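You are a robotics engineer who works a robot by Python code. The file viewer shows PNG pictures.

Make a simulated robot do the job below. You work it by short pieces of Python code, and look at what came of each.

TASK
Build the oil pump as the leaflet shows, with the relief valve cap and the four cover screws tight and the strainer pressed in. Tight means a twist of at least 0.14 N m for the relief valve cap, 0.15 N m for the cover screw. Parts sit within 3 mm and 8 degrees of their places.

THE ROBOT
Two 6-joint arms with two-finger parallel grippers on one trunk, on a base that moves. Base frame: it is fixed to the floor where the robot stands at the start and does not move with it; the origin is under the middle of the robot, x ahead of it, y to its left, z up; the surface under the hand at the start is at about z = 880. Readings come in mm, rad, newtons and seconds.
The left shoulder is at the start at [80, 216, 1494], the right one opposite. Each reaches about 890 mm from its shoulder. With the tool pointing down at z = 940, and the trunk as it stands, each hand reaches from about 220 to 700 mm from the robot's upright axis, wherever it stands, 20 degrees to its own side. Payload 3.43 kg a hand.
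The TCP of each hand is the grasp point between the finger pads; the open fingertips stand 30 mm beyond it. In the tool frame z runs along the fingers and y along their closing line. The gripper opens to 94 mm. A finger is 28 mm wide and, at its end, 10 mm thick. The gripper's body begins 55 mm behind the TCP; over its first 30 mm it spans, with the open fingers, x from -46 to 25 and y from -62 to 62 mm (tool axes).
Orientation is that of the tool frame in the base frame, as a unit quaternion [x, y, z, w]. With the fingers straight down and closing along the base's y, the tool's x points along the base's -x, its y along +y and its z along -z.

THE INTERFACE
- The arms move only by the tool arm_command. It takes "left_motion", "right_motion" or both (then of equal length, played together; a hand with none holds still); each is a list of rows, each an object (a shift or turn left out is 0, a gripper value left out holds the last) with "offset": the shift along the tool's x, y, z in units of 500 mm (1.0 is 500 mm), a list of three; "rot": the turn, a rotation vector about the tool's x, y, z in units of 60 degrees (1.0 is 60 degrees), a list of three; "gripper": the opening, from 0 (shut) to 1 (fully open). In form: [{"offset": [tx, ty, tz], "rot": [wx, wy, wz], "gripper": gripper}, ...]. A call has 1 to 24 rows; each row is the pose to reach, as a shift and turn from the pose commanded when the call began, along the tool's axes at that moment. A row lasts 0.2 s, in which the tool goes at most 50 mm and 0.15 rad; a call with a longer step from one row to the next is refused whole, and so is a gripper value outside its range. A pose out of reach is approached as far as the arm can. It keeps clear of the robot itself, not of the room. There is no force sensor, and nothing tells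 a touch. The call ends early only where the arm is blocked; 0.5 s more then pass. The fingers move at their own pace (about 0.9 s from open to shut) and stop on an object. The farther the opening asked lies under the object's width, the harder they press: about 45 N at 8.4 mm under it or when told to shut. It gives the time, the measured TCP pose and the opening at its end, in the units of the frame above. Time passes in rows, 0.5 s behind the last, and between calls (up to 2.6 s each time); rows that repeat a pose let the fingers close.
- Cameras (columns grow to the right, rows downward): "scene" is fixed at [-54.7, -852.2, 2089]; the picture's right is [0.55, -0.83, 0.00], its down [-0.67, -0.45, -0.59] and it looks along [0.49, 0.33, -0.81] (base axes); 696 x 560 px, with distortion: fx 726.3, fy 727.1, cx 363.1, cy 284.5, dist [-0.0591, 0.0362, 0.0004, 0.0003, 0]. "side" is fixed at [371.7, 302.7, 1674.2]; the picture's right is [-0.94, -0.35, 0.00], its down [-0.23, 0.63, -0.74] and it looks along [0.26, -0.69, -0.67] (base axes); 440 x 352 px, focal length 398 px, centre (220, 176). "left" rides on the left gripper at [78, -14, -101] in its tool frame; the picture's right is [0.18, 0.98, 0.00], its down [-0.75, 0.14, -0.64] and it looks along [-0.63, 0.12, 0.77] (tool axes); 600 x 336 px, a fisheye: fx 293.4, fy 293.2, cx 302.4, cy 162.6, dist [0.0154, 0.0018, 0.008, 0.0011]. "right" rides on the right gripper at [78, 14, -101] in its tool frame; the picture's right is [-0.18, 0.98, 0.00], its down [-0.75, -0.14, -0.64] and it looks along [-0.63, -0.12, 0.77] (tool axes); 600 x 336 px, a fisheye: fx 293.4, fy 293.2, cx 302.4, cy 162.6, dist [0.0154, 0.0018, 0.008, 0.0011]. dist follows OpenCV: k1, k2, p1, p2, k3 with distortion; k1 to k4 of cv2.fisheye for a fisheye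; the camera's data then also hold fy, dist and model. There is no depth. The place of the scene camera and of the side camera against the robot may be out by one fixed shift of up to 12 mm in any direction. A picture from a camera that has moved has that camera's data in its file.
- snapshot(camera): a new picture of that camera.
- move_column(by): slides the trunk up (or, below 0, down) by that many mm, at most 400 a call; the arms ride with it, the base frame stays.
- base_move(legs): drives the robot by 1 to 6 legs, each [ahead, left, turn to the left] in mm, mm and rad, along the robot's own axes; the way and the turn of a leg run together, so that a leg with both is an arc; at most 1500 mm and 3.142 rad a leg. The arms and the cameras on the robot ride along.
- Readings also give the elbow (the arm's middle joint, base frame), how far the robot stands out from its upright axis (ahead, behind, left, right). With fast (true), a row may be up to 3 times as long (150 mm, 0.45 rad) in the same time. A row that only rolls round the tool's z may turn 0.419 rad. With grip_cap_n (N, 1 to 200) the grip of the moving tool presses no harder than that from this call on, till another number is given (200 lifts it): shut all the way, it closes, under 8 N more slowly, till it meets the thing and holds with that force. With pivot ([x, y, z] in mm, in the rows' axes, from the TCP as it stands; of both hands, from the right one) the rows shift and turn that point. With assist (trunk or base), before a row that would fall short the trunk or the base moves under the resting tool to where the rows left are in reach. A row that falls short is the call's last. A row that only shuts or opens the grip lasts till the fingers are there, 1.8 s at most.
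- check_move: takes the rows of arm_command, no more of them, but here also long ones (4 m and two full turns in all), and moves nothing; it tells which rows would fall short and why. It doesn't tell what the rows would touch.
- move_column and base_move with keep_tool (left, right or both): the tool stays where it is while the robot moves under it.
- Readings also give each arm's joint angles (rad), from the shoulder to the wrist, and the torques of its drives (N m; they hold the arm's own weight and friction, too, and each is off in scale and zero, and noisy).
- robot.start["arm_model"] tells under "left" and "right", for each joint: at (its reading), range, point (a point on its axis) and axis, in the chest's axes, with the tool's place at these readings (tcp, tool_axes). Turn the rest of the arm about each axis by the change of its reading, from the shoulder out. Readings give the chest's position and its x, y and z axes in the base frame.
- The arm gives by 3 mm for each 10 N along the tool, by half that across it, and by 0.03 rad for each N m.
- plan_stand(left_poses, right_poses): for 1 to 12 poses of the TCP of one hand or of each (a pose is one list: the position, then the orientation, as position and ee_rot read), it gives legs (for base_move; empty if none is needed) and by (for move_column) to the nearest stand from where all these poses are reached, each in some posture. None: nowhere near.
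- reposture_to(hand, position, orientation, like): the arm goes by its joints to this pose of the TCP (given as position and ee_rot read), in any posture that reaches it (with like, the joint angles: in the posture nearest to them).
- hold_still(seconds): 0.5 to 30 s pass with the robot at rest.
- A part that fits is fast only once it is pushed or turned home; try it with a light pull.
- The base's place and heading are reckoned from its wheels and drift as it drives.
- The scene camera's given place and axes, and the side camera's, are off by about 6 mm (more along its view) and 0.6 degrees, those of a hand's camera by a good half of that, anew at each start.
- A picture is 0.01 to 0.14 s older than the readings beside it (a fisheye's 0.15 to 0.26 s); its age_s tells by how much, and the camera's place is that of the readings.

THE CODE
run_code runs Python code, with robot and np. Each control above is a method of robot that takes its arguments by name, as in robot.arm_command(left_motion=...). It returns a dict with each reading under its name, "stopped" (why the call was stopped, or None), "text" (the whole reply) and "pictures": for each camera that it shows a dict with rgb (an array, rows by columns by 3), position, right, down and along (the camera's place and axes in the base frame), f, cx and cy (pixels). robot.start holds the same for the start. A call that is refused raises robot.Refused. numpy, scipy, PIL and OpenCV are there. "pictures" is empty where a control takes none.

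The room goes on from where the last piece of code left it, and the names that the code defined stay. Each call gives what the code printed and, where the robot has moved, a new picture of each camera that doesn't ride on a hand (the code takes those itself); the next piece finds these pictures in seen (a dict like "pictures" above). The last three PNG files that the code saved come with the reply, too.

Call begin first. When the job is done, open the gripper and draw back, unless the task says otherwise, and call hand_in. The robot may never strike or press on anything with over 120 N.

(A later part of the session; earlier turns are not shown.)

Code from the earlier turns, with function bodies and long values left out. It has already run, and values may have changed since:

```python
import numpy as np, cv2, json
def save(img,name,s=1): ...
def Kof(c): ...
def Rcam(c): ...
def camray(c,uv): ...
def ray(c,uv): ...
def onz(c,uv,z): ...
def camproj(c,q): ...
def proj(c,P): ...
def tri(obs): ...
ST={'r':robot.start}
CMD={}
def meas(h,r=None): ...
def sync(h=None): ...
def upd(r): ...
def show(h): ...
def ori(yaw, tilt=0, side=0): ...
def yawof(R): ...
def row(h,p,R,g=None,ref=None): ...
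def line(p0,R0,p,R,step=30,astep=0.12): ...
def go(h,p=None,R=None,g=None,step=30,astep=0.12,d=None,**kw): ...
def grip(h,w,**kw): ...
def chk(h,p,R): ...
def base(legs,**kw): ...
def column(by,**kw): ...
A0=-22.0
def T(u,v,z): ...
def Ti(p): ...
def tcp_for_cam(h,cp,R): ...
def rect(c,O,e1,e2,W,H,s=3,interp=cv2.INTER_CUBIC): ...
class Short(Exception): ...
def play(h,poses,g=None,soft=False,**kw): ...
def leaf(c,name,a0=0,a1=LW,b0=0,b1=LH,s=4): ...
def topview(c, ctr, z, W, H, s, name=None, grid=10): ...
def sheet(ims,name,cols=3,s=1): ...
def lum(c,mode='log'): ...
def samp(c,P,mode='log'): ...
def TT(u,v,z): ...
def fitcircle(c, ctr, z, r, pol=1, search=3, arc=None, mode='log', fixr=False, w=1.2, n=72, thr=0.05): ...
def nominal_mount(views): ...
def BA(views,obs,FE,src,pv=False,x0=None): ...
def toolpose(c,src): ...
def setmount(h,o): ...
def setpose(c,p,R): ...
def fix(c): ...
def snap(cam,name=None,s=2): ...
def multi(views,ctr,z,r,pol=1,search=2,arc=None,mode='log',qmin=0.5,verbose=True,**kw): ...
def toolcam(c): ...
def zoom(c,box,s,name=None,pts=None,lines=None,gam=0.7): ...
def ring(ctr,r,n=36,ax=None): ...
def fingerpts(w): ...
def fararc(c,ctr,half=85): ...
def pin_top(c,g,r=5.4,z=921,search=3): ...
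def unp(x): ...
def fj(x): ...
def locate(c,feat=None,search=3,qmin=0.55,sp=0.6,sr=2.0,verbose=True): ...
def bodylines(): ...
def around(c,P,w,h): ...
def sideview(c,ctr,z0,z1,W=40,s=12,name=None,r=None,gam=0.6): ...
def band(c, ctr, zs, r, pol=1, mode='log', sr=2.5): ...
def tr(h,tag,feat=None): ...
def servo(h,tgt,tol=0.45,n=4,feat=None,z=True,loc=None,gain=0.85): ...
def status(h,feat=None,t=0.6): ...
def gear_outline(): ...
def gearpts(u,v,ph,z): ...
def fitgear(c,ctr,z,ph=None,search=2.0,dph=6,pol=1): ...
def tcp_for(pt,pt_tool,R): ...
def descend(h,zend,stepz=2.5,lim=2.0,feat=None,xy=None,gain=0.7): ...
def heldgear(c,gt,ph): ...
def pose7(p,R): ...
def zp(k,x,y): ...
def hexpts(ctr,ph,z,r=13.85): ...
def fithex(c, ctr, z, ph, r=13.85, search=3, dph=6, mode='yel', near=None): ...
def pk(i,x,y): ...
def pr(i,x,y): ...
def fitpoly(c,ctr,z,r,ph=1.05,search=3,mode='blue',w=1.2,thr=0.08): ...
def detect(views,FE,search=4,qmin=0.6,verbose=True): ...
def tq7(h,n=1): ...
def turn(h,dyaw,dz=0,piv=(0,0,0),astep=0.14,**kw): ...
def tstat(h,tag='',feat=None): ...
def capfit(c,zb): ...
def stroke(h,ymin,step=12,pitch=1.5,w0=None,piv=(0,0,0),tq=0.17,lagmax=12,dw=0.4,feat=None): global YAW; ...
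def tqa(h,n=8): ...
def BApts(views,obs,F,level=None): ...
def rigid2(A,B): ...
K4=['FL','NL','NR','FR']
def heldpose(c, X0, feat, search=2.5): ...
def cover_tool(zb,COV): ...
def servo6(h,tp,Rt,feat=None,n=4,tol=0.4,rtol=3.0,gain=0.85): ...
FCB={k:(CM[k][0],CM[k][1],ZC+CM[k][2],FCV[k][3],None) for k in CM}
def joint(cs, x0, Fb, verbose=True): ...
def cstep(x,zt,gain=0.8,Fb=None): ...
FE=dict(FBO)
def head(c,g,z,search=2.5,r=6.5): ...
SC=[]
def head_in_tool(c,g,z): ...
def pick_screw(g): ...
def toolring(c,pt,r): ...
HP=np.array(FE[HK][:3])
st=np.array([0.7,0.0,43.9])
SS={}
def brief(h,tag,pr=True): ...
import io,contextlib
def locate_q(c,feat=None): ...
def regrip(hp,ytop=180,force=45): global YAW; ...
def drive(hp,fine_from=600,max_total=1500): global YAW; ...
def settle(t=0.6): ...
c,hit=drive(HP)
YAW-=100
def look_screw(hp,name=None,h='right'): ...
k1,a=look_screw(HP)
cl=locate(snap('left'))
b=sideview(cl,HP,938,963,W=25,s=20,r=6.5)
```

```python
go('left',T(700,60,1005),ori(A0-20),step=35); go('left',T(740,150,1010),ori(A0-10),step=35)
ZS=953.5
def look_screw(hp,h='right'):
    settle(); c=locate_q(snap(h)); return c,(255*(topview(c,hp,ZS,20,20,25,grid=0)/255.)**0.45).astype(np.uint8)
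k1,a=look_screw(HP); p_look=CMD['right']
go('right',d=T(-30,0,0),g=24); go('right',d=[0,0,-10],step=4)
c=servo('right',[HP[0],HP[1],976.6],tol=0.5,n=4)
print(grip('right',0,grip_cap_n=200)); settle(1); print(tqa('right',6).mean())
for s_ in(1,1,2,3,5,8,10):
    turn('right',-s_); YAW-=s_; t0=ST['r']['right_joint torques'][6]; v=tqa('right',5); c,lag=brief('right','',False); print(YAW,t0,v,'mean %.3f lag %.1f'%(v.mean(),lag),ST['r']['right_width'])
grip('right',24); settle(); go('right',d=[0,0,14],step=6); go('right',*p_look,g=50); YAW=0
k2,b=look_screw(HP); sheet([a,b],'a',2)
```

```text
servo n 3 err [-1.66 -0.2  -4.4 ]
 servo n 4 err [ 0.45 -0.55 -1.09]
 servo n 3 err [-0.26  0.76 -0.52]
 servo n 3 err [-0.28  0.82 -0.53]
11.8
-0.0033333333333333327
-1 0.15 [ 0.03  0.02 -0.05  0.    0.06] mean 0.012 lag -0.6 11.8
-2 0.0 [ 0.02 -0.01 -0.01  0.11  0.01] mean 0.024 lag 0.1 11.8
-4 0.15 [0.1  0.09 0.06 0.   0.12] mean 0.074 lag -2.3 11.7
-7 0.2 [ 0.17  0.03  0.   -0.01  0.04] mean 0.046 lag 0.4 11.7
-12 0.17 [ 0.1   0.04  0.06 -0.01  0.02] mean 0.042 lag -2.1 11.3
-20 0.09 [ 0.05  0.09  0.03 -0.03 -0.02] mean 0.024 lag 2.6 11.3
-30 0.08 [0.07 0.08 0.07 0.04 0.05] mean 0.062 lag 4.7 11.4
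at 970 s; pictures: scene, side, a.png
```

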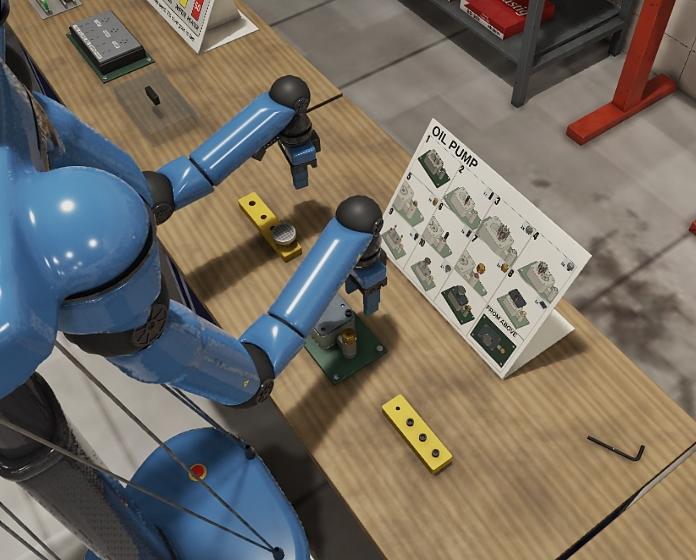

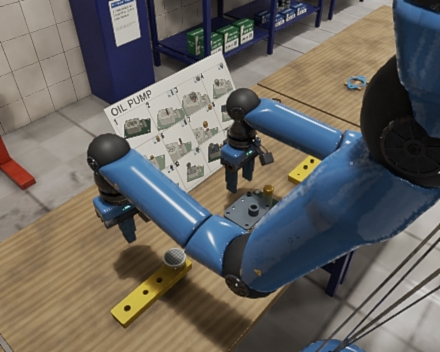

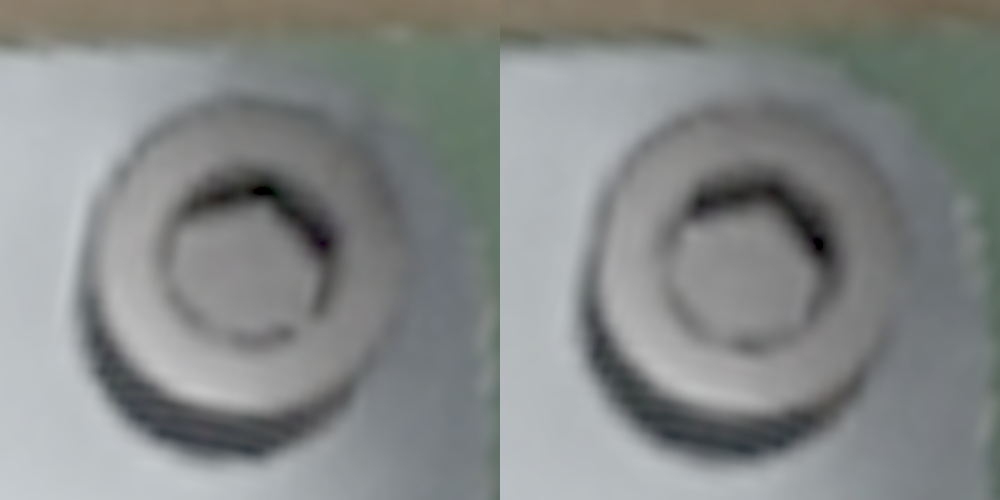

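```python
def start_screw(i,HK):
    global HP,YAW,st
    go('right',d=[0,0,1012-CMD['right'][0][2]],step=15)
    g=SC[i]+[-0.5,0.7,0]
    go('right',T(g[0],g[1],1012),ori(A0),g=26,step=35)
    t,c0,c1,c2=pick_screw(g)
    a=zoom(c2,(265,75,345,155),7,lines=[toolring(c2,t,6.5),toolring(c2,[t[0]+.5,0,t[2]+20.4],3.7)])
    assert 10<ST['r']['right_width']<13.5
    HP=np.array(FCB[HK][:3])+[0,0,0.3]; st=np.array([t[0]+0.5,0,t[2]+20.4]); xy=HP[:2]+[st[0],0]
    go('right',T(HP[0]-1,-250,1018),step=35); go('right',T(HP[0]-1,HP[1]+1,1018),step=25)
    tg=np.r_[xy,HP[2]+3+st[2]]; go('right',T(tg[0]-1,tg[1]+1,tg[2]),step=8)
    c=servo('right',tg,tol=0.45,n=5); assert c['n']>=2
    b=sideview(c,HP,935,970,W=35,s=16,r=3.7)
    c,ok=descend('right',974,stepz=2,lim=1.6,xy=xy,gain=0.4)
    tipz=Ti(c['pose'][0])[2]-st[2]; print('tip z',tipz); YAW=0
    sheet([a,b,zoom(c,(265,75,345,155),7)],'b',3)
    return c,tipz
c,tipz=start_screw(1,'NL')
```

```text
[-1.13 -0.21 42.92] 1.0 6.372595902154176
 in tool [ 0.67 -0.27 24.31] 0.9722222222222222 6.143624978039791
 in tool [ 0.16  0.36 23.08] 0.8888888888888888 6.251422621703457
11.1
right t 982.4 p [ 433.2 -596.  1010.6] z-axis [ 0.  0. -1.] yaw -22.0 w 11.1 q [0.208, 0.035, 0.0, 1.922, 0.0, -1.957, -0.208] err [-0.08 -1.67  1.63]
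 servo n 4 err [ 0.2   0.77 -2.75]
 servo n 4 err [-0.42 -0.63 -0.68]
 servo n 4 err [ 0.46  0.22 -0.13]
 servo n 4 err [ 1.25 -0.36  0.28]
 servo n 4 err [-0.76  0.04  0.09]
 true [592.99 -76.29 991.87] n 4 true-cmd [ 0.49 -1.04  2.71] rot [ 0.86  0.16 -0.14] w 11.1 tq [-0.76, 12.76, 1.15, 7.91, 0.12, -0.08, -0.01]
 true [592.72 -75.64 990.07] n 4 true-cmd [ 0.53 -0.4   2.9 ] rot [ 0.24 -0.57 -0.53] w 11.1 tq [-0.82, 12.41, 0.8, 7.89, 0.14, -0.11, -0.03]
 true [592.31 -76.41 988.77] n 5 true-cmd [ 0.31 -0.93  3.61] rot [ 0.4  -1.36 -0.21] w 11.1 tq [-0.93, 12.34, 1.42, 7.56, 0.1, -0.08, 0.05]
 true [592.49 -77.   985.94] n 4 true-cmd [ 0.53 -1.58  2.78] rot [ 0.23 -0.2  -0.14] w 11.1 tq [-0.98, 12.32, 1.12, 7.5, 0.12, -0.07, 0.03]
 true [592.44 -75.46 984.52] n 4 true-cmd [ 0.59 -0.35  3.36] rot [ 0.36 -0.95 -0.41] w 11.1 tq [-0.53, 12.21, 0.91, 8.04, 0.18, -0.04, -0.06]
 true [591.46 -76.03 982.72] n 4 true-cmd [-0.31 -0.6   3.55] rot [-0.28  0.18 -0.07] w 11.1 tq [-1.06, 12.82, 1.01, 7.64, 0.32, 0.17, -0.03]
 true [591.37 -76.4  981.4 ] n 4 true-cmd [-0.7  -0.89  4.23] rot [ 0.84 -0.04  0.72] w 11.1 tq [-0.48, 11.48, 0.59, 7.54, 0.16, 0.23, 0.05]
 true [591.4  -76.42 981.33] n 4 true-cmd [-1.02 -0.97  6.16] rot [-1.17 -0.14 -0.26] w 11.1 tq [-1.36, 10.53, 1.05, 5.05, 0.31, 0.74, 0.08]
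HELD UP
tip z 937.8468539003321
at 1001 s; pictures: scene, side, b.png
```

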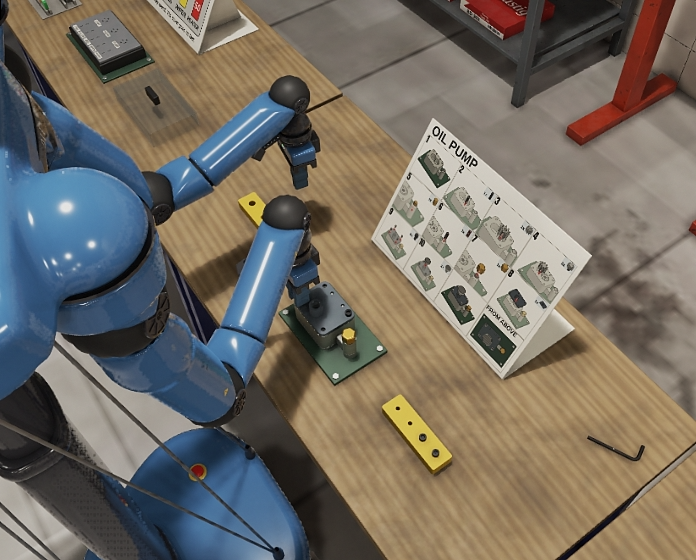

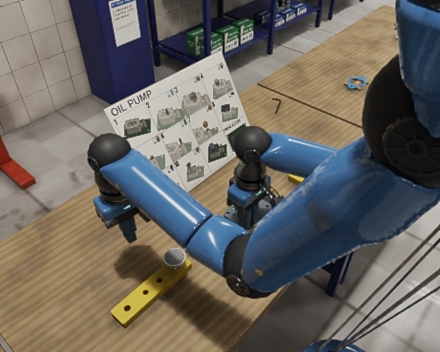

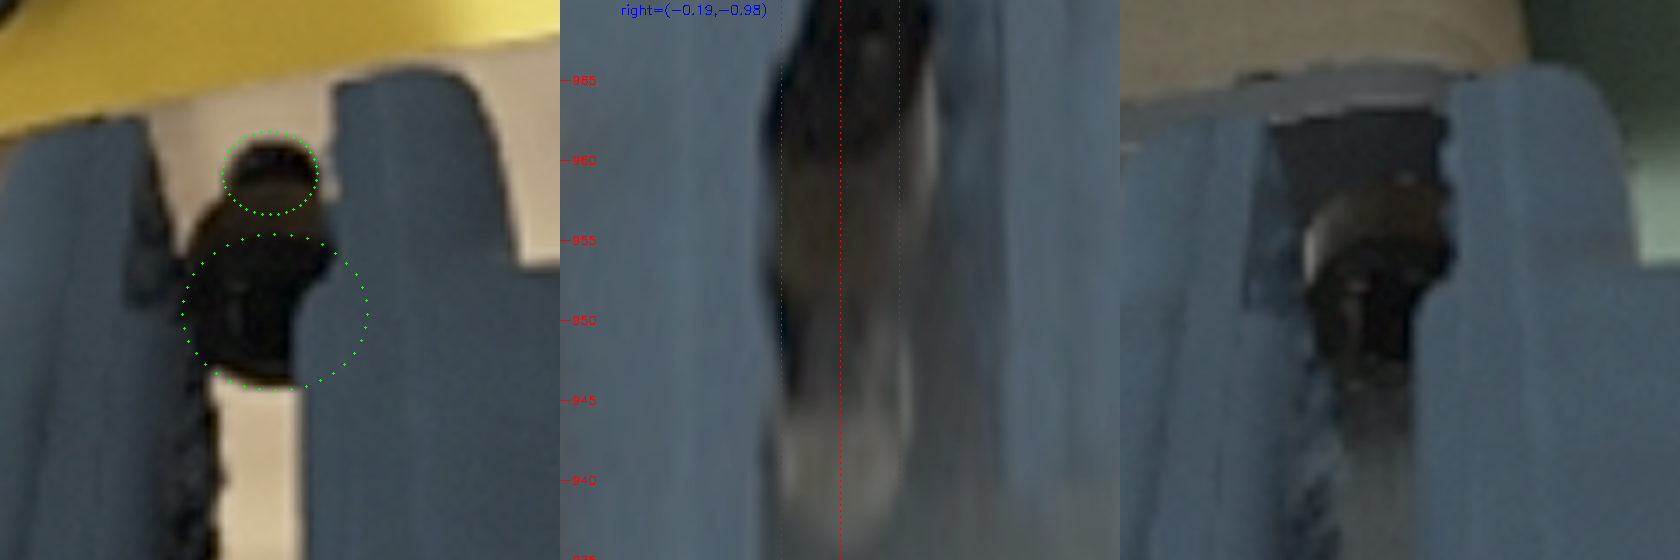

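```python
def regrip(hp,zt,ytop=180,force=200):
    global YAW
    go('right',d=[0,0,1.0]); grip('right',23); settle()
    q7=ST['r']['right_joint angles'][6]; up=min(ytop-YAW,np.degrees(q7+2.85))
    turn('right',up,astep=0.35); YAW+=up
    with contextlib.redirect_stdout(io.StringIO()): c=servo('right',[hp[0],hp[1],zt],tol=0.55,n=3)
    a=topview(c,hp,955,24,24,12,grid=0)
    grip('right',0,grip_cap_n=force); settle(); go('right',d=[0,0,-0.8]); return c
def rundown(hp,total=1400):
    global YAW
    tot=0
    while tot<total:
        room=np.degrees(2.9-ST['r']['right_joint angles'][6])
        if room<15:
            c=regrip(hp,978.2); print('regrip',Ti(c['pose'][0]),c['n']); continue
        s_=min(room,110); turn('right',-s_,dz=-1.25*s_/360*(tot<1100),astep=0.2); YAW-=s_; tot+=s_; t0=ST['r']['right_joint torques'][6]
        brief('right','tot %d yaw %d tq %.2f'%(tot,YAW,t0))
    go('right',d=[0,0,1.0]); grip('right',24); settle(); go('right',d=[0,0,26],step=8); turn('right',-YAW,astep=0.35); YAW=0
    settle(); sync('right')
go('right',d=T(-1.3,0,1.8)); FE.pop('NL')
rundown(HP)
go('right',d=T(10,0,0),g=50); k,a=look_screw(HP); sheet([a,sideview(k,HP,932,967,W=25,s=14,r=6.5)],'a',2)
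```

```text
tot 110 yaw -110 tq 0.11 p [590.87 -76.18 980.71] n 4 t-c [-0.25 -0.73  4.13] lag -3.3 w 11.1 tq [6.55, 0.68, 0.46, 0.11]
tot 128 yaw -128 tq 0.04 p [590.87 -76.26 980.63] n 7 t-c [-0.25 -0.81  4.12] lag -4.9 w 11.1 tq [7.11, 0.21, 0.58, -0.01]
regrip [592.15 -75.99 978.64] 2
tot 238 yaw 69 tq -0.01 p [591.15 -77.17 978.65] n 4 t-c [-1.27 -0.76  4.01] lag 1.2 w 11.2 tq [6.87, 0.06, 0.53, 0.07]
tot 348 yaw -40 tq 0.10 p [590.44 -75.72 978.03] n 4 t-c [-1.97  0.69  3.77] lag 3.3 w 11.2 tq [8.02, -0.74, 0.54, -0.03]
tot 437 yaw -128 tq 0.07 p [591.61 -75.34 977.81] n 6 t-c [-0.81  1.07  3.86] lag -1.0 w 11.2 tq [7.22, -0.67, -0.1, 0.03]
regrip [591.23 -76.24 977.51] 2
tot 547 yaw 70 tq 0.03 p [591.27 -76.49 977.65] n 4 t-c [-0.78  0.24  4.  ] lag -1.8 w 11.9 tq [6.2, 0.16, 0.59, 0.0]
tot 657 yaw -40 tq -0.01 p [590.98 -76.37 977.15] n 4 t-c [-1.07  0.35  3.88] lag -0.0 w 11.9 tq [6.96, -0.79, 0.34, 0.04]
tot 746 yaw -128 tq 0.07 p [591.08 -76.   976.95] n 6 t-c [-0.97  0.72  3.99] lag 0.8 w 11.9 tq [6.81, -0.34, 0.28, -0.03]
regrip [591.86 -76.24 978.18] 2
tot 856 yaw 70 tq 0.07 p [591.14 -77.33 977.46] n 4 t-c [-0.59 -1.38  2.88] lag -3.8 w 12.4 tq [8.03, 0.1, 0.77, 0.07]
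tot 966 yaw -39 tq 0.02 p [590.26 -75.61 977.15] n 4 t-c [-1.47  0.34  2.96] lag -0.2 w 12.4 tq [6.98, -0.82, 0.47, 0.05]
tot 1055 yaw -128 tq 0.05 p [591.71 -75.35 976.81] n 6 t-c [-0.02  0.59  2.93] lag -2.5 w 12.3 tq [7.61, -0.6, -0.08, 0.04]
regrip [591.23 -76.13 977.86] 2
tot 1165 yaw 70 tq 0.06 p [591.46 -76.62 976.77] n 4 t-c [-0.27 -0.67  3.06] lag -3.3 w 12.1 tq [8.65, 0.06, 0.55, 0.09]
tot 1275 yaw -40 tq 0.05 p [591.13 -76.28 976.35] n 4 t-c [-0.6  -0.34  2.65] lag 1.9 w 12.1 tq [8.43, -0.26, 0.64, -0.01]
tot 1364 yaw -128 tq 0.05 p [591.25 -75.92 976.32] n 6 t-c [-0.48  0.03  2.62] lag -1.7 w 12.1 tq [7.76, -0.41, -0.03, 0.1]
regrip [591.31 -76.33 978.36] 2
tot 1474 yaw 70 tq 0.16 p [591.43 -76.59 978.06] n 4 t-c [-0.39 -0.    2.99] lag 1.9 w 12.2 tq [7.78, -0.42, 0.6, 0.1]
at 1094 s; pictures: scene, side, a.png
```

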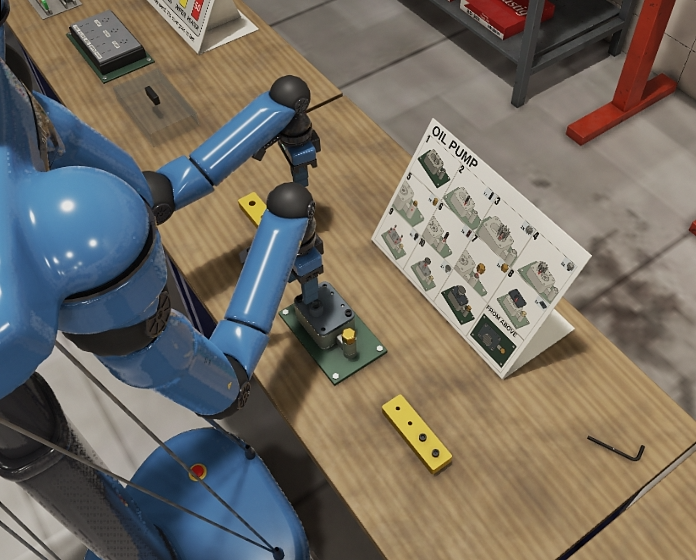

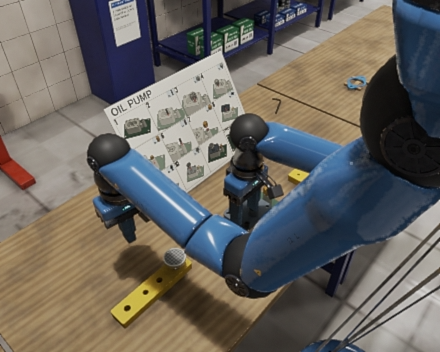

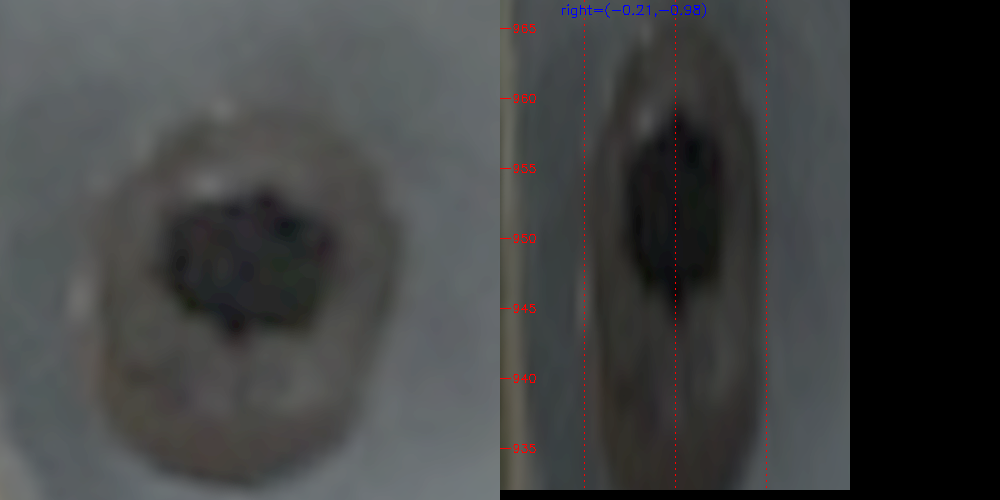

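```python
c,tipz=start_screw(2,'NR')
```

```text
[-3.53  1.8  42.14] 1.0 6.5265822382843846
 in tool [ 2.66 -0.89 23.31] 0.9583333333333334 6.583913601208394
 in tool [ 1.17 -0.51 23.57] 0.9305555555555556 6.168258311554582
 in tool [ 0.34  0.09 23.65] 0.9444444444444444 6.2658845991497145
11.4
right t 1107.1 p [ 420.6 -626.8 1012.2] z-axis [ 0.01 -0.   -1.  ] yaw -22.0 w 11.4 q [0.298, 0.054, 0.0, 1.901, 0.002, -1.95, -0.298] err [0.1  0.2  2.31]
 servo n 4 err [0.45 0.61 0.05]
 servo n 4 err [-0.45 -0.3   0.26]
 servo n 4 err [-0.13  0.38 -0.45]
 true [ 594.03 -158.61  992.99] n 4 true-cmd [ 1.17 -1.6   0.2 ] rot [-1.28 -3.66 -1.76] w 11.4 tq [-0.69, 9.81, 1.2, 7.23, 0.17, 0.01, -0.01]
 true [ 593.03 -158.86  991.34] n 4 true-cmd [ 0.22 -1.99  0.55] rot [-1.11 -3.49 -1.98] w 11.4 tq [-0.71, 10.42, 0.76, 7.49, 0.16, -0.12, 0.07]
 true [ 593.38 -157.81  990.08] n 4 true-cmd [ 0.24 -1.18  1.29] rot [-1.2  -4.03 -1.94] w 11.4 tq [-0.34, 10.3, 0.7, 7.32, 0.15, -0.07, 0.06]
 true [ 593.59 -158.03  987.51] n 5 true-cmd [ 0.26 -1.22  0.72] rot [ 1.09 -6.12 -1.31] w 11.4 tq [-0.7, 10.02, 0.51, 7.91, 0.08, -0.1, -0.02]
 true [ 594.05 -157.79  985.14] n 4 true-cmd [ 0.61 -0.89  0.35] rot [-0.97 -3.58 -1.8 ] w 11.4 tq [-0.55, 9.81, 1.04, 7.22, 0.12, -0.11, 0.05]
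 true [ 593.98 -158.55  983.4 ] n 4 true-cmd [ 0.6  -1.46  0.61] rot [-0.93 -3.14 -1.47] w 11.4 tq [-0.43, 10.15, 1.28, 7.44, 0.05, -0.03, 0.03]
 true [ 593.13 -158.55  981.89] n 4 true-cmd [-0.2  -1.57  1.1 ] rot [-1.17 -3.32 -1.94] w 11.4 tq [-0.02, 9.82, 1.08, 7.51, -0.03, 0.12, -0.01]
 true [ 592.85 -158.37  981.03] n 4 true-cmd [-0.78 -1.51  2.23] rot [ 0.41 -2.73 -1.36] w 11.4 tq [0.27, 9.02, 1.04, 6.49, -0.34, 0.54, 0.03]
HELD UP
tip z 936.9735319657372
at 1123 s; pictures: scene, side, b.png
```

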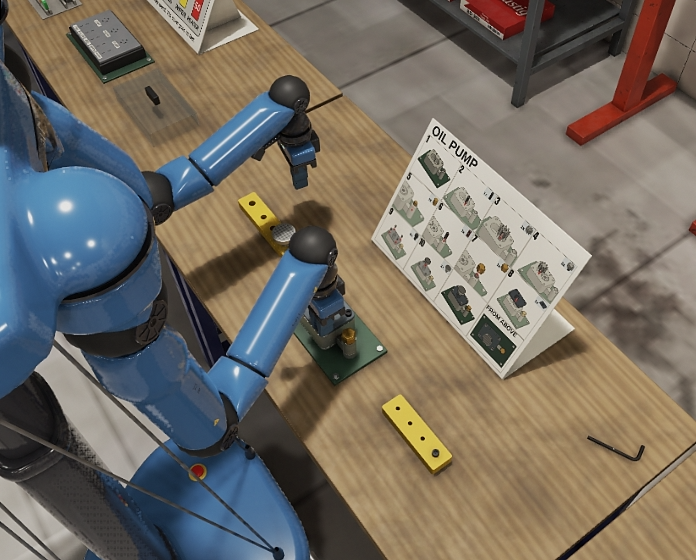

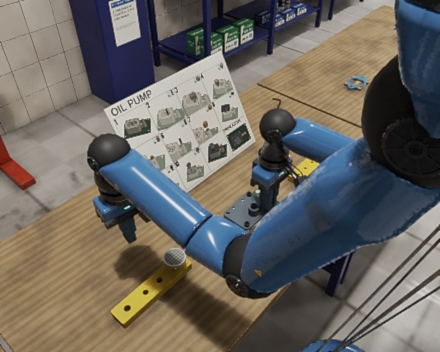

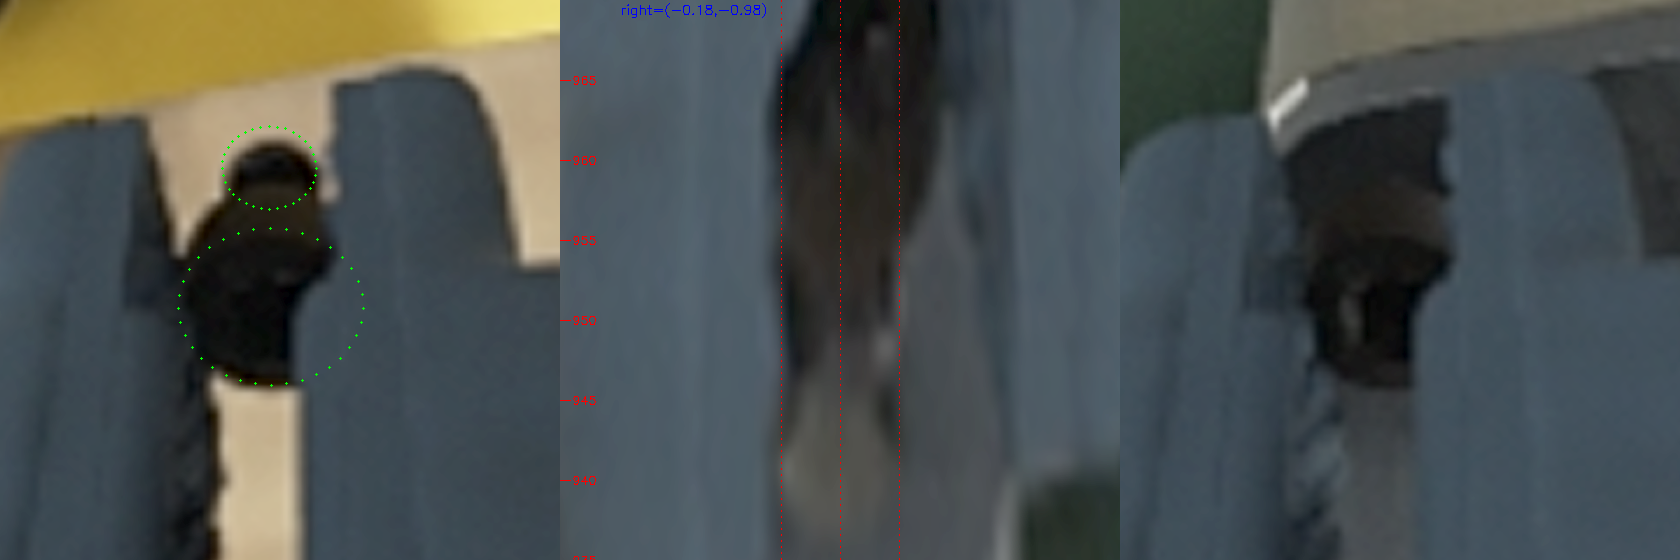

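```python
go('right',d=T(-1.1,0,0)); FE.pop('NR')
rundown(HP,1350)
go('right',d=T(10,0,0),g=50); k,a=look_screw(HP); sheet([a,sideview(k,HP,932,967,W=25,s=14,r=6.5)],'a',2)
c,tipz=start_screw(3,'FL')
```

```text
tot 110 yaw -110 tq -0.03 p [ 592.67 -158.37  980.22] n 2 t-c [ 0.14 -1.5   1.81] lag -0.4 w 11.4 tq [6.41, 0.09, 0.39, 0.02]
tot 139 yaw -139 tq -0.02 p [ 592.78 -158.14  980.34] n 2 t-c [ 0.25 -1.28  2.03] lag 3.3 w 11.4 tq [6.25, 0.13, 0.35, 0.02]
regrip [ 592.97 -158.37  979.11] 5
tot 249 yaw 70 tq 0.00 p [ 592.72 -158.88  978.35] n 2 t-c [-0.11 -2.13  1.42] lag -6.1 w 11.4 tq [6.99, 0.73, 0.21, 0.0]
tot 359 yaw -40 tq 0.05 p [ 592.2  -158.07  977.59] n 5 t-c [-0.62 -1.32  1.05] lag -2.0 w 11.4 tq [6.21, 0.17, -0.05, -0.02]
tot 458 yaw -139 tq 0.11 p [ 593.98 -158.13  977.35] n 1 t-c [ 1.16 -1.38  1.16] lag -1.9 w 11.4 tq [7.4, 0.29, -0.61, 0.08]
regrip [ 593.32 -158.17  978.1 ] 5
tot 568 yaw 69 tq 0.11 p [ 592.75 -159.52  977.24] n 2 t-c [-0.65 -2.29  0.22] lag -2.4 w 11.9 tq [7.74, 0.07, 0.94, -0.08]
tot 678 yaw -40 tq -0.02 p [ 591.8  -157.92  976.74] n 4 t-c [-1.6  -0.69  0.11] lag 0.1 w 11.9 tq [8.2, -0.84, 0.63, -0.01]
tot 778 yaw -139 tq 0.02 p [ 593.28 -157.56  976.4 ] n 2 t-c [-0.11 -0.33  0.11] lag -2.0 w 11.9 tq [7.77, -0.71, -0.39, 0.08]
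regrip [ 593.52 -158.57  977.35] 4
tot 888 yaw 70 tq 0.07 p [ 592.79 -159.34  977.55] n 2 t-c [-1.34 -2.93  1.67] lag -1.8 w 11.5 tq [7.07, 0.54, 0.96, 0.04]
tot 998 yaw -40 tq -0.04 p [ 592.08 -157.83  976.64] n 4 t-c [-2.05 -1.42  1.14] lag -0.2 w 11.5 tq [7.41, -0.15, 0.86, 0.01]
tot 1097 yaw -139 tq 0.03 p [ 593.43 -157.44  976.56] n 2 t-c [-0.7  -1.03  1.4 ] lag -1.8 w 11.5 tq [6.28, 0.02, -0.46, -0.08]
regrip [ 592.88 -157.91  979.15] 5
tot 1207 yaw 69 tq -0.02 p [ 592.92 -159.16  978.3 ] n 2 t-c [ 0.17 -1.81  1.47] lag -5.7 w 11.8 tq [6.05, 0.16, -0.51, -0.02]
tot 1317 yaw -40 tq 0.06 p [ 592.36 -158.15  977.67] n 5 t-c [-0.38 -0.8   0.84] lag -2.8 w 11.8 tq [7.94, -0.52, 0.09, 0.02]
tot 1416 yaw -139 tq 0.06 p [ 592.91 -158.14  976.92] n 2 t-c [ 0.16 -0.79  0.09] lag -4.3 w 11.8 tq [7.34, -0.32, -0.59, -0.02]
[-0.68  1.2  39.71] 1.0 6.348408686880908
 in tool [-2.25  1.43 23.75] 1.0 6.369919230846511
 in tool [-0.23  0.31 23.77] 0.9444444444444444 6.3258447399065565
11.7
right t 1218.1 p [ 410.3 -660.4 1013.1] z-axis [-0.01  0.   -1.  ] yaw -22.3 w 11.6 q [0.38, 0.098, 0.0, 1.852, -0.005, -1.953, -0.377] err [ 0.42 -0.94  0.6 ]
 servo n 4 err [-1.28  0.15  0.23]
 servo n 4 err [-0.04  0.29 -0.59]
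 true [649.85 -75.41 993.25] n 4 true-cmd [ 2.15 -1.37  0.42] rot [-2.06  5.78 -6.26] w 11.6 tq [-0.83, 14.71, 1.5, 7.9, 0.14, -0.07, 0.0]
 true [648.53 -75.12 990.52] n 5 true-cmd [ 0.86 -1.17 -0.31] rot [-2.32  7.03 -6.5 ] w 11.6 tq [-0.16, 15.13, 0.81, 7.35, 0.08, -0.04, 0.08]
 true [649.05 -74.95 987.77] n 4 true-cmd [ 0.87 -0.98 -1.05] rot [-3.17  6.57 -6.17] w 11.6 tq [-0.68, 14.43, 0.97, 7.59, 0.16, -0.09, -0.01]
 true [649.08 -75.01 986.08] n 5 true-cmd [ 0.61 -0.95 -0.75] rot [-2.85  5.17 -5.49] w 11.6 tq [-0.27, 14.31, 0.83, 7.74, 0.13, -0.07, -0.05]
 true [650.11 -75.55 984.99] n 5 true-cmd [ 1.36 -1.42  0.17] rot [-1.82  5.1  -5.32] w 11.6 tq [-0.66, 14.16, 1.22, 7.85, 0.09, -0.16, 0.03]
 true [649.58 -75.27 982.5 ] n 4 true-cmd [ 0.96 -1.29 -0.32] rot [-2.94  6.77 -6.2 ] w 11.6 tq [-0.6, 15.52, 0.83, 8.41, 0.06, 0.18, 0.04]
 true [649.43 -75.26 982.51] n 4 true-cmd [ 0.73 -1.32  1.69] rot [-2.37  4.74 -5.92] w 11.6 tq [-0.47, 13.94, 1.38, 6.61, 0.12, 0.21, 0.0]
 true [649.44 -75.26 982.51] n 4 true-cmd [ 0.6  -1.35  3.68] rot [-1.98  4.6  -5.78] w 11.6 tq [-0.7, 13.01, 1.36, 5.98, 0.06, 0.22, 0.05]
HELD UP
tip z 938.3375922360515
at 1234 s; pictures: scene, side, a.png, b.png
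```

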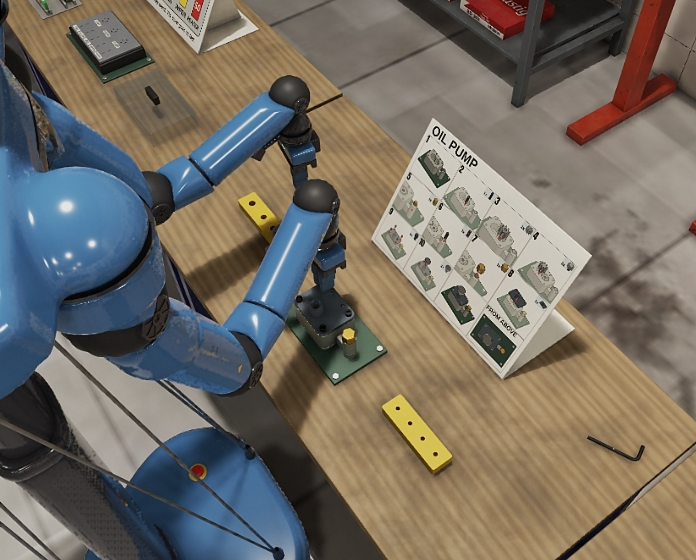

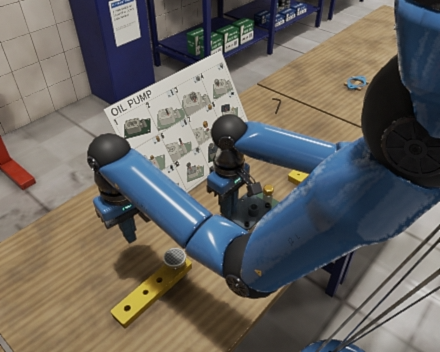

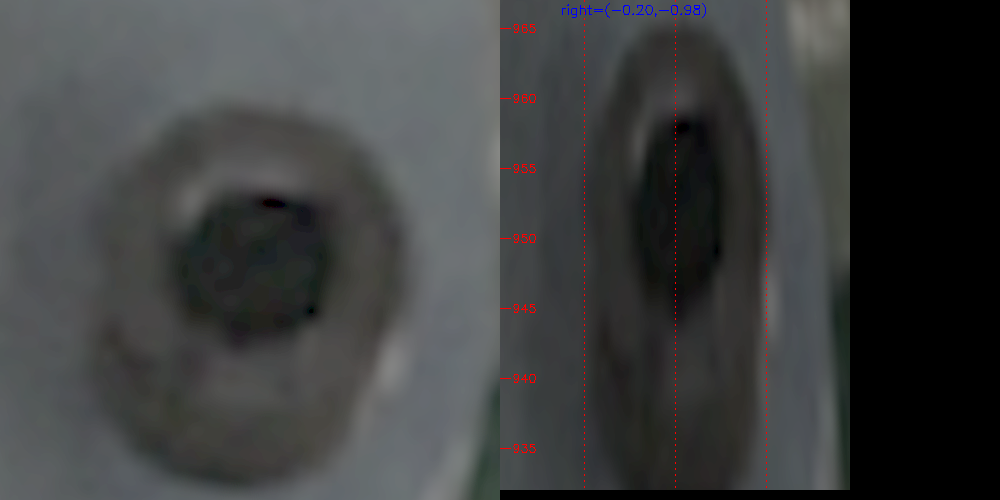

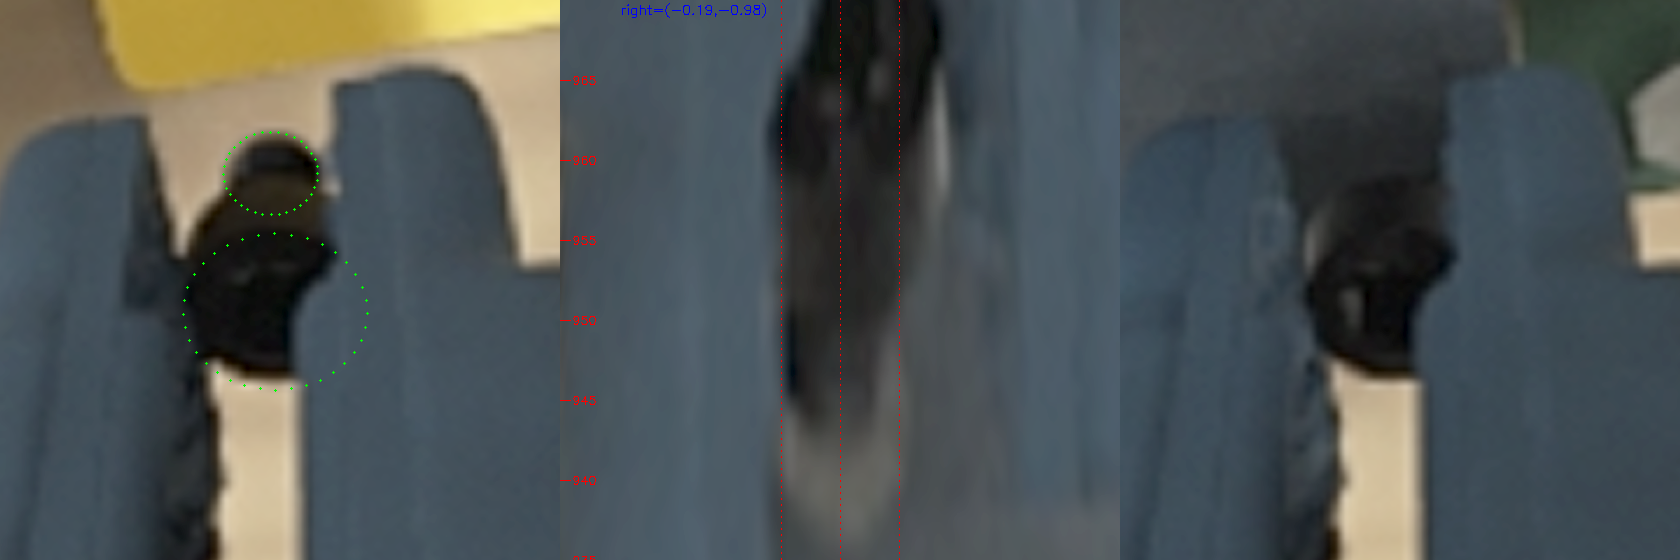

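```python
go('right',d=T(-0.3,0,2.2)); FE.pop('FL')
rundown(HP,1350)
go('right',d=[0,0,1015-CMD['right'][0][2]])
HS={k:np.array(FCB[k][:2]) for k in K4}
QV=[]
for (u,v_,z,dy,t) in [(640,-117,1015,0,35),(655,-120,1015,0,0),(625,-170,1010,75,25),(620,-80,1010,-70,20)]:
    R=ori(A0+dy,t); tx=chk('right',T(u,v_,z),R)
    if 'short' in tx: print(dy,tx); continue
    go('right',T(u,v_,z),R,astep=0.14,g=94); settle(); QV.append(locate(snap('right')))
sheet([sideview(k,HS[n],936,963,W=24,s=14,r=6.5) for k in QV for n in K4],'a',4)
```

```text
tot 110 yaw -110 tq 0.03 p [649.59 -74.92 982.12] n 2 t-c [ 1.05 -1.02  1.48] lag 0.3 w 11.6 tq [6.66, 0.13, 0.23, 0.06]
tot 133 yaw -133 tq 0.11 p [649.24 -74.89 981.82] n 4 t-c [ 0.7  -0.98  1.26] lag -8.2 w 11.6 tq [6.59, -0.3, 0.38, 0.07]
regrip [648.83 -75.16 977.64] 2
tot 243 yaw 70 tq 0.02 p [649.45 -74.8  977.77] n 2 t-c [1.08 0.14 1.15] lag -1.9 w 11.7 tq [6.84, -0.55, -0.2, 0.02]
tot 353 yaw -40 tq 0.03 p [649.89 -75.35 977.19] n 2 t-c [ 1.51 -0.42  0.94] lag -6.6 w 11.7 tq [6.13, -0.12, -0.31, 0.05]
tot 446 yaw -133 tq 0.03 p [649.27 -75.09 976.83] n 4 t-c [ 0.9  -0.15  0.92] lag -5.5 w 11.7 tq [6.42, -0.61, -0.3, 0.03]
regrip [649.48 -74.84 978.01] 2
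tot 556 yaw 70 tq 0.10 p [649.17 -75.66 977.77] n 2 t-c [-0.41 -1.6   0.51] lag -3.5 w 11.7 tq [7.82, -0.2, 0.74, -0.02]
tot 666 yaw -40 tq 0.08 p [649.3  -74.83 976.74] n 2 t-c [-0.27 -0.77 -0.14] lag -6.7 w 11.7 tq [8.52, -0.28, 0.62, -0.03]
tot 759 yaw -132 tq 0.05 p [649.88 -74.56 976.54] n 4 t-c [ 0.3  -0.5  -0.02] lag -5.9 w 11.6 tq [7.92, -0.78, 0.49, -0.06]
regrip [649.27 -75.24 978.68] 2
tot 869 yaw 70 tq 0.02 p [649.27 -75.69 978.  ] n 2 t-c [ 0.53 -1.56  0.78] lag -3.7 w 12.0 tq [6.61, -0.07, 0.02, 0.05]
tot 979 yaw -40 tq 0.02 p [649.02 -74.85 977.81] n 2 t-c [ 0.28 -0.72  0.96] lag -4.2 w 12.0 tq [7.01, -0.27, 0.12, 0.08]
tot 1072 yaw -133 tq 0.04 p [649.77 -74.53 977.31] n 4 t-c [ 1.02 -0.4   0.79] lag -10.8 w 12.0 tq [6.79, -0.35, 0.25, -0.01]
regrip [650.33 -75.01 978.1 ] 3
tot 1182 yaw 70 tq 0.03 p [649.24 -75.44 976.8 ] n 2 t-c [ 1.79 -1.02  0.29] lag -6.2 w 12.0 tq [6.7, 0.19, -0.74, 0.05]
tot 1292 yaw -40 tq 0.07 p [649.   -74.86 976.71] n 2 t-c [ 1.55 -0.43  0.2 ] lag -7.4 w 12.0 tq [6.68, -0.08, -0.62, -0.03]
tot 1385 yaw -132 tq 0.05 p [649.44 -74.73 976.7 ] n 4 t-c [ 1.98 -0.31  0.19] lag -7.9 w 11.9 tq [6.4, -0.39, -1.17, 0.07]
locate right ['DR', 'DL'] corr [-0.5   0.41 -0.72  0.41  0.17 -0.17] res 0.05 tcp [ 639.13 -118.74 1014.27]
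locate right ['bFR', 'bFL', 'DR', 'DL'] corr [-0.72 -0.07  0.11 -0.52 -0.25 -0.87] res 0.10 tcp [ 654.36 -122.01 1014.74]
locate right ['DR', 'DL'] corr [-0.59  1.2   0.1   0.39  0.19  0.03] res 0.07 tcp [ 624.23 -172.31 1009.44]
locate right ['DR', 'DL'] corr [-0.55 -0.19  0.31 -0.25  0.21 -0.14] res 0.02 tcp [ 619.62  -81.76 1010.59]
at 1329 s; pictures: scene, side, a.png
```

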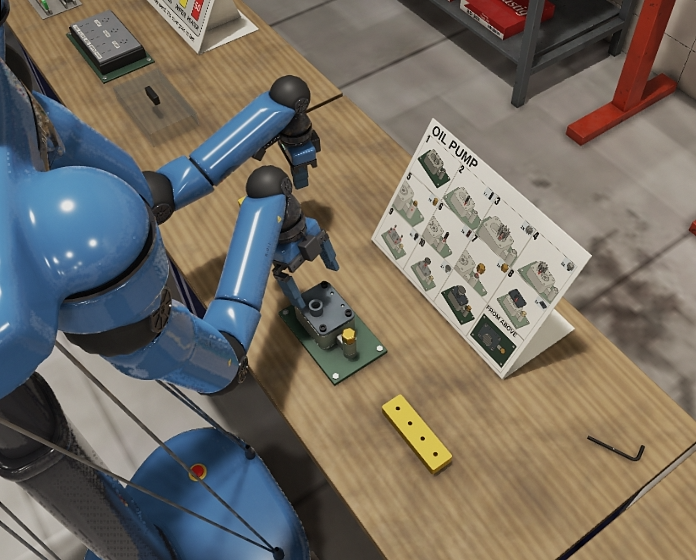

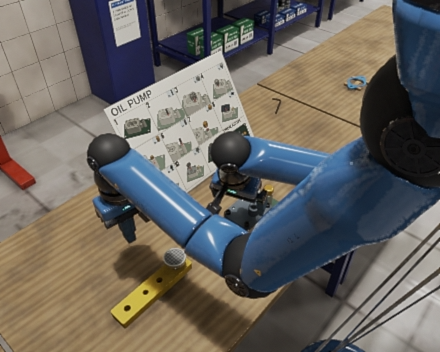

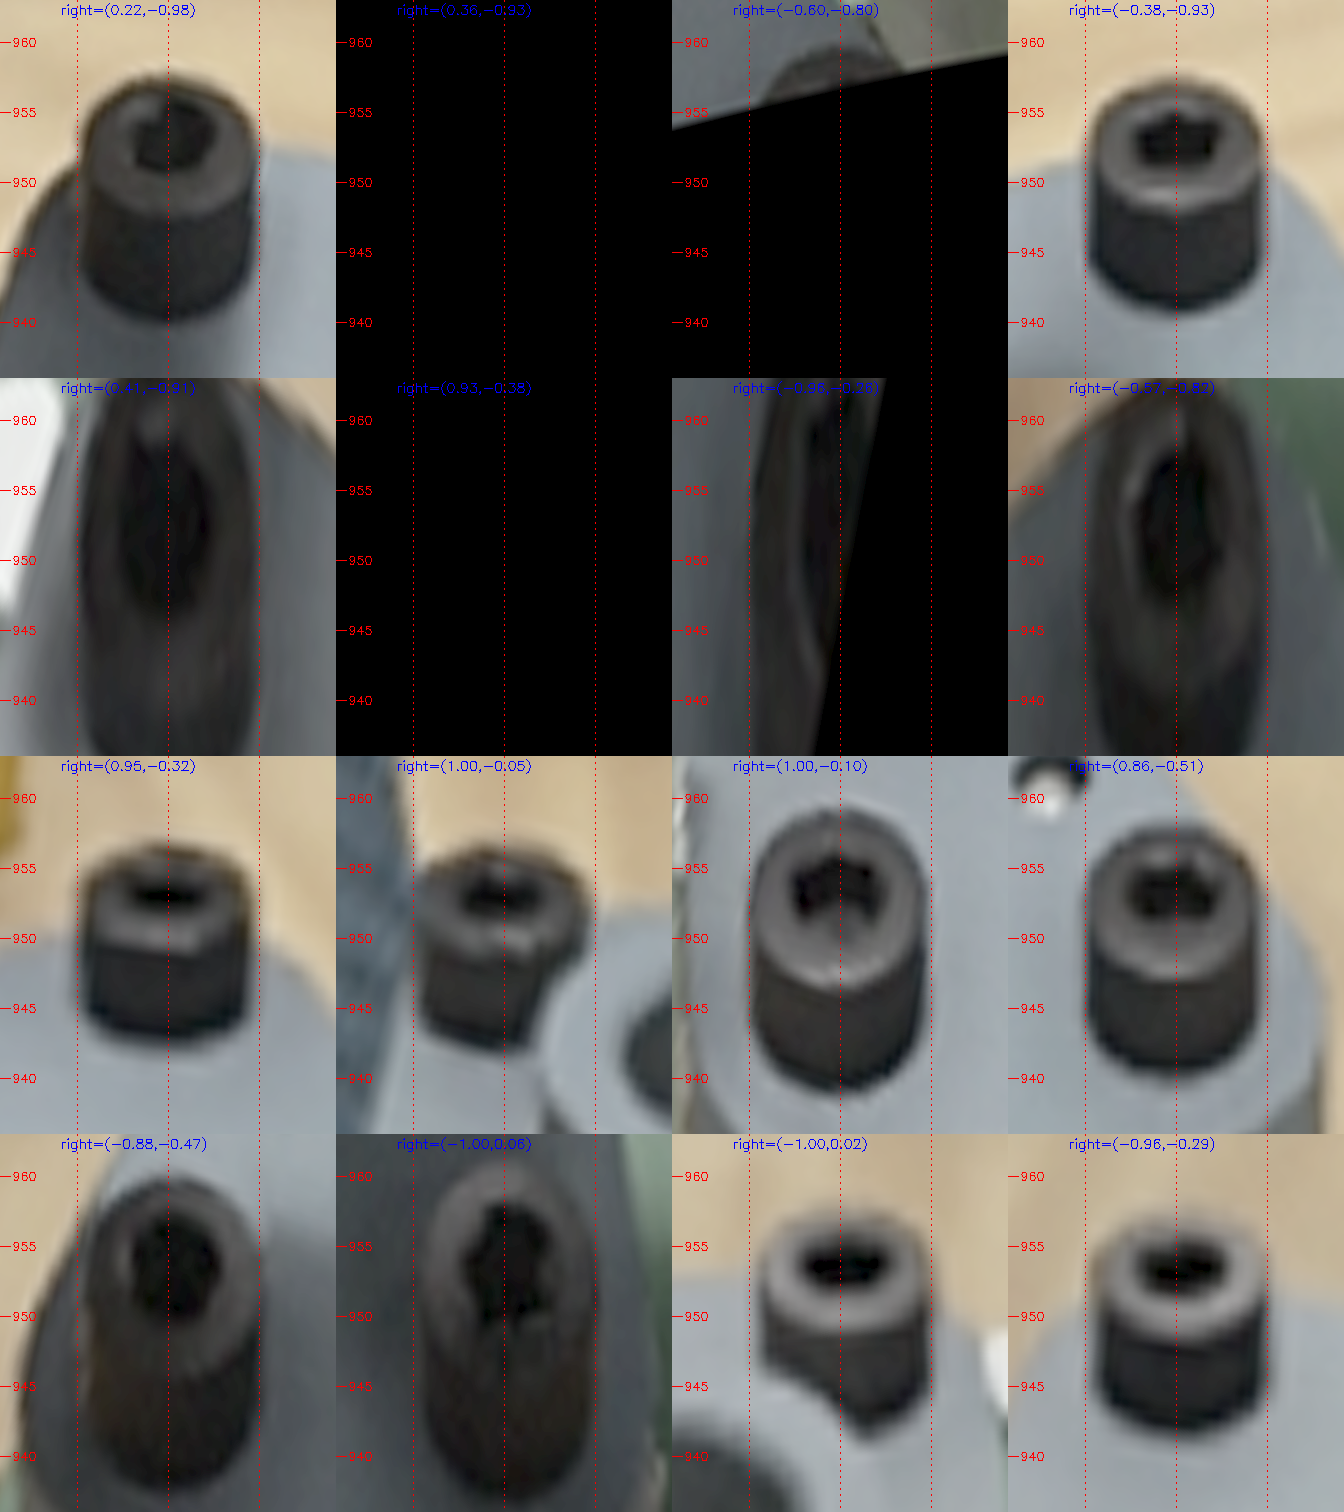

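```python
SK={}
def sockviews(h='right'):
    out={}
    for n,(du,dv,dy) in dict(FR=(32,0,0),FL=(32,0,0),NL=(0,32,90),NR=(0,-32,-90)).items():
        go(h,T(HS[n][0]+du,HS[n][1]+dv,1003),ori(A0+dy),g=94,step=25); settle(); out[n]=locate_q(snap(h))
    return out
go('right',T(640,-110,1015),ori(A0))
SK=sockviews()
def stretch(im):
    g=im.astype(float).mean(2); lo,hi=np.percentile(g[100:-100,100:-100],[1,99]); g=np.clip((g-lo)/(hi-lo),0,1)**0.7; return np.repeat((g*255).astype(np.uint8)[...,None],3,2)
sheet([stretch(topview(SK[n],HS[n],953.3,16,16,25,grid=0)) for n in K4],'a',4)
print([(n,SK[n]['n']) for n in K4])
go('right',d=[0,0,12]); go('right',T(640,-350,1015),ori(A0),step=35); go('right',T(740,-560,1010),ori(A0-15,15),step=35); settle(); k=snap('right','r')
```

```text
time_s: 1342.4
left_position: [738.8, -137.6, 1014.7]
left_ee_rot: [0.275, 0.961, -0.002, 0.0]
left_width: 0.0
left_joint angles: [0.077, 0.321, 0.0, 1.55, 0.003, -1.873, -0.25]
left_joint torques: [-0.84, 13.8, 2.11, 6.91, -0.16, 0.07, 0.07]
left_elbow: [438.3, -42.7, 1159.6]
right_position: [496.8, -346.6, 1000.8]
right_ee_rot: [1.0, 0.005, -0.001, -0.001]
right_width: 93.9
right_joint angles: [-0.52, 0.047, 0.0, 1.874, 0.002, -1.923, -3.016]
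right_joint torques: [-0.5, 10.63, 0.8, 7.66, 0.08, 0.02, 0.07]
right_elbow: [191.9, -388.6, 1133.1]
right hand out of reach, approached as far as the arm can: row 18 (row 18: joint 6 at its end (1 is at the shoulder); short by 7.0 mm and 0.122 rad)
right joints allow a turn about the tool's z of: [5.934, 0.0]
trunk travel left (down, up): [-824.0, 16.0]
robot x, y, heading: [143.6, -166.4, -0.384]
stands out: [590.0, 354.0, 359.0, 347.0]
chest position: [141.9, -166.5, 1491.7]
chest axes: [[0.9273, -0.3743, -0.0001], [0.3743, 0.9273, 0.0001], [0.0001, -0.0001, 1.0]]
Traceback (most recent call last):
  File "code95", line 9, in <module>
    SK=sockviews()
  File "code95", line 6, in sockviews
    go(h,T(HS[n][0]+du,HS[n][1]+dv,1003),ori(A0+dy),g=94,step=25); settle(); out[n]=locate_q(snap(h))
    ~~^^^^^^^^^^^^^^^^^^^^^^^^^^^^^^^^^^^^^^^^^^^^^^^^^^^^^^^^^^^
  File "code3", line 46, in go
    return play(h,line(p0,R0,p,R,step,astep),g,**kw)
  File "code5", line 12, in play
    print(r['text']); sync(h); raise Short('err %.1f %.3f'%(e,ea))
                               ^^^^^^^^^^^^^^^^^^^^^^^^^^^^^^^^^^^
Short: err 38.9 0.828
at 1342 s; pictures: scene, side
```

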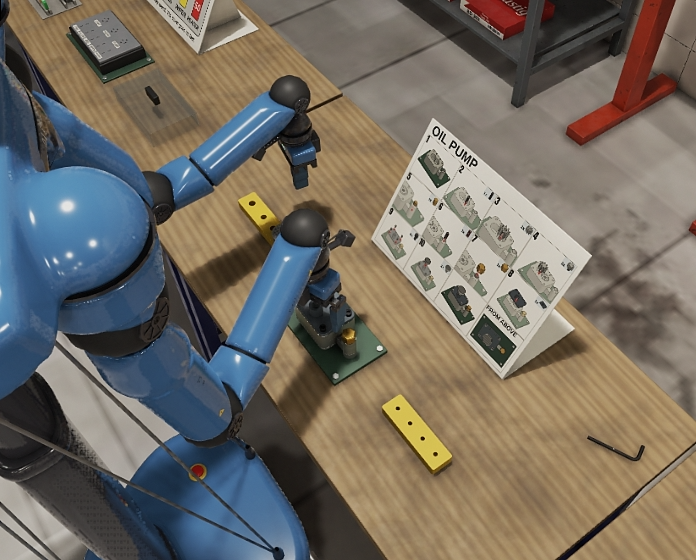

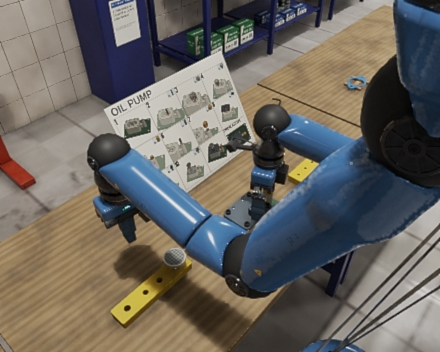

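```python
go('right',d=[0,0,12]); turn('right',-200,astep=0.3); settle(); sync('right')
def sockviews(h='right'):
    out={}
    for n,(du,dv,dy) in dict(FR=(32,0,0),FL=(32,0,0),NL=(32,0,0),NR=(32,0,0)).items():
        go(h,T(HS[n][0]+du,HS[n][1]+dv,1007),ori(A0+dy),g=94,step=25); settle(); out[n]=locate_q(snap(h))
    return out
SK=sockviews()
def stretch(im):
    g=im.astype(float).mean(2); lo,hi=np.percentile(g[100:-100,100:-100],[1,99]); g=np.clip((g-lo)/(hi-lo),0,1)**0.7; return np.repeat((g*255).astype(np.uint8)[...,None],3,2)
sheet([stretch(topview(SK[n],HS[n],953.3,16,16,25,grid=0)) for n in K4],'a',4)
print([(n,SK[n]['n']) for n in K4])
go('right',d=[0,0,8]); go('right',T(640,-350,1015),ori(A0),step=35); go('right',T(740,-560,1010),ori(A0-15,15),step=35); settle(); k=snap('right','r')
```

```text
[('FL', 4), ('NL', 5), ('NR', 2), ('FR', 3)]
at 1359 s; pictures: scene, side, a.png, r.png
```

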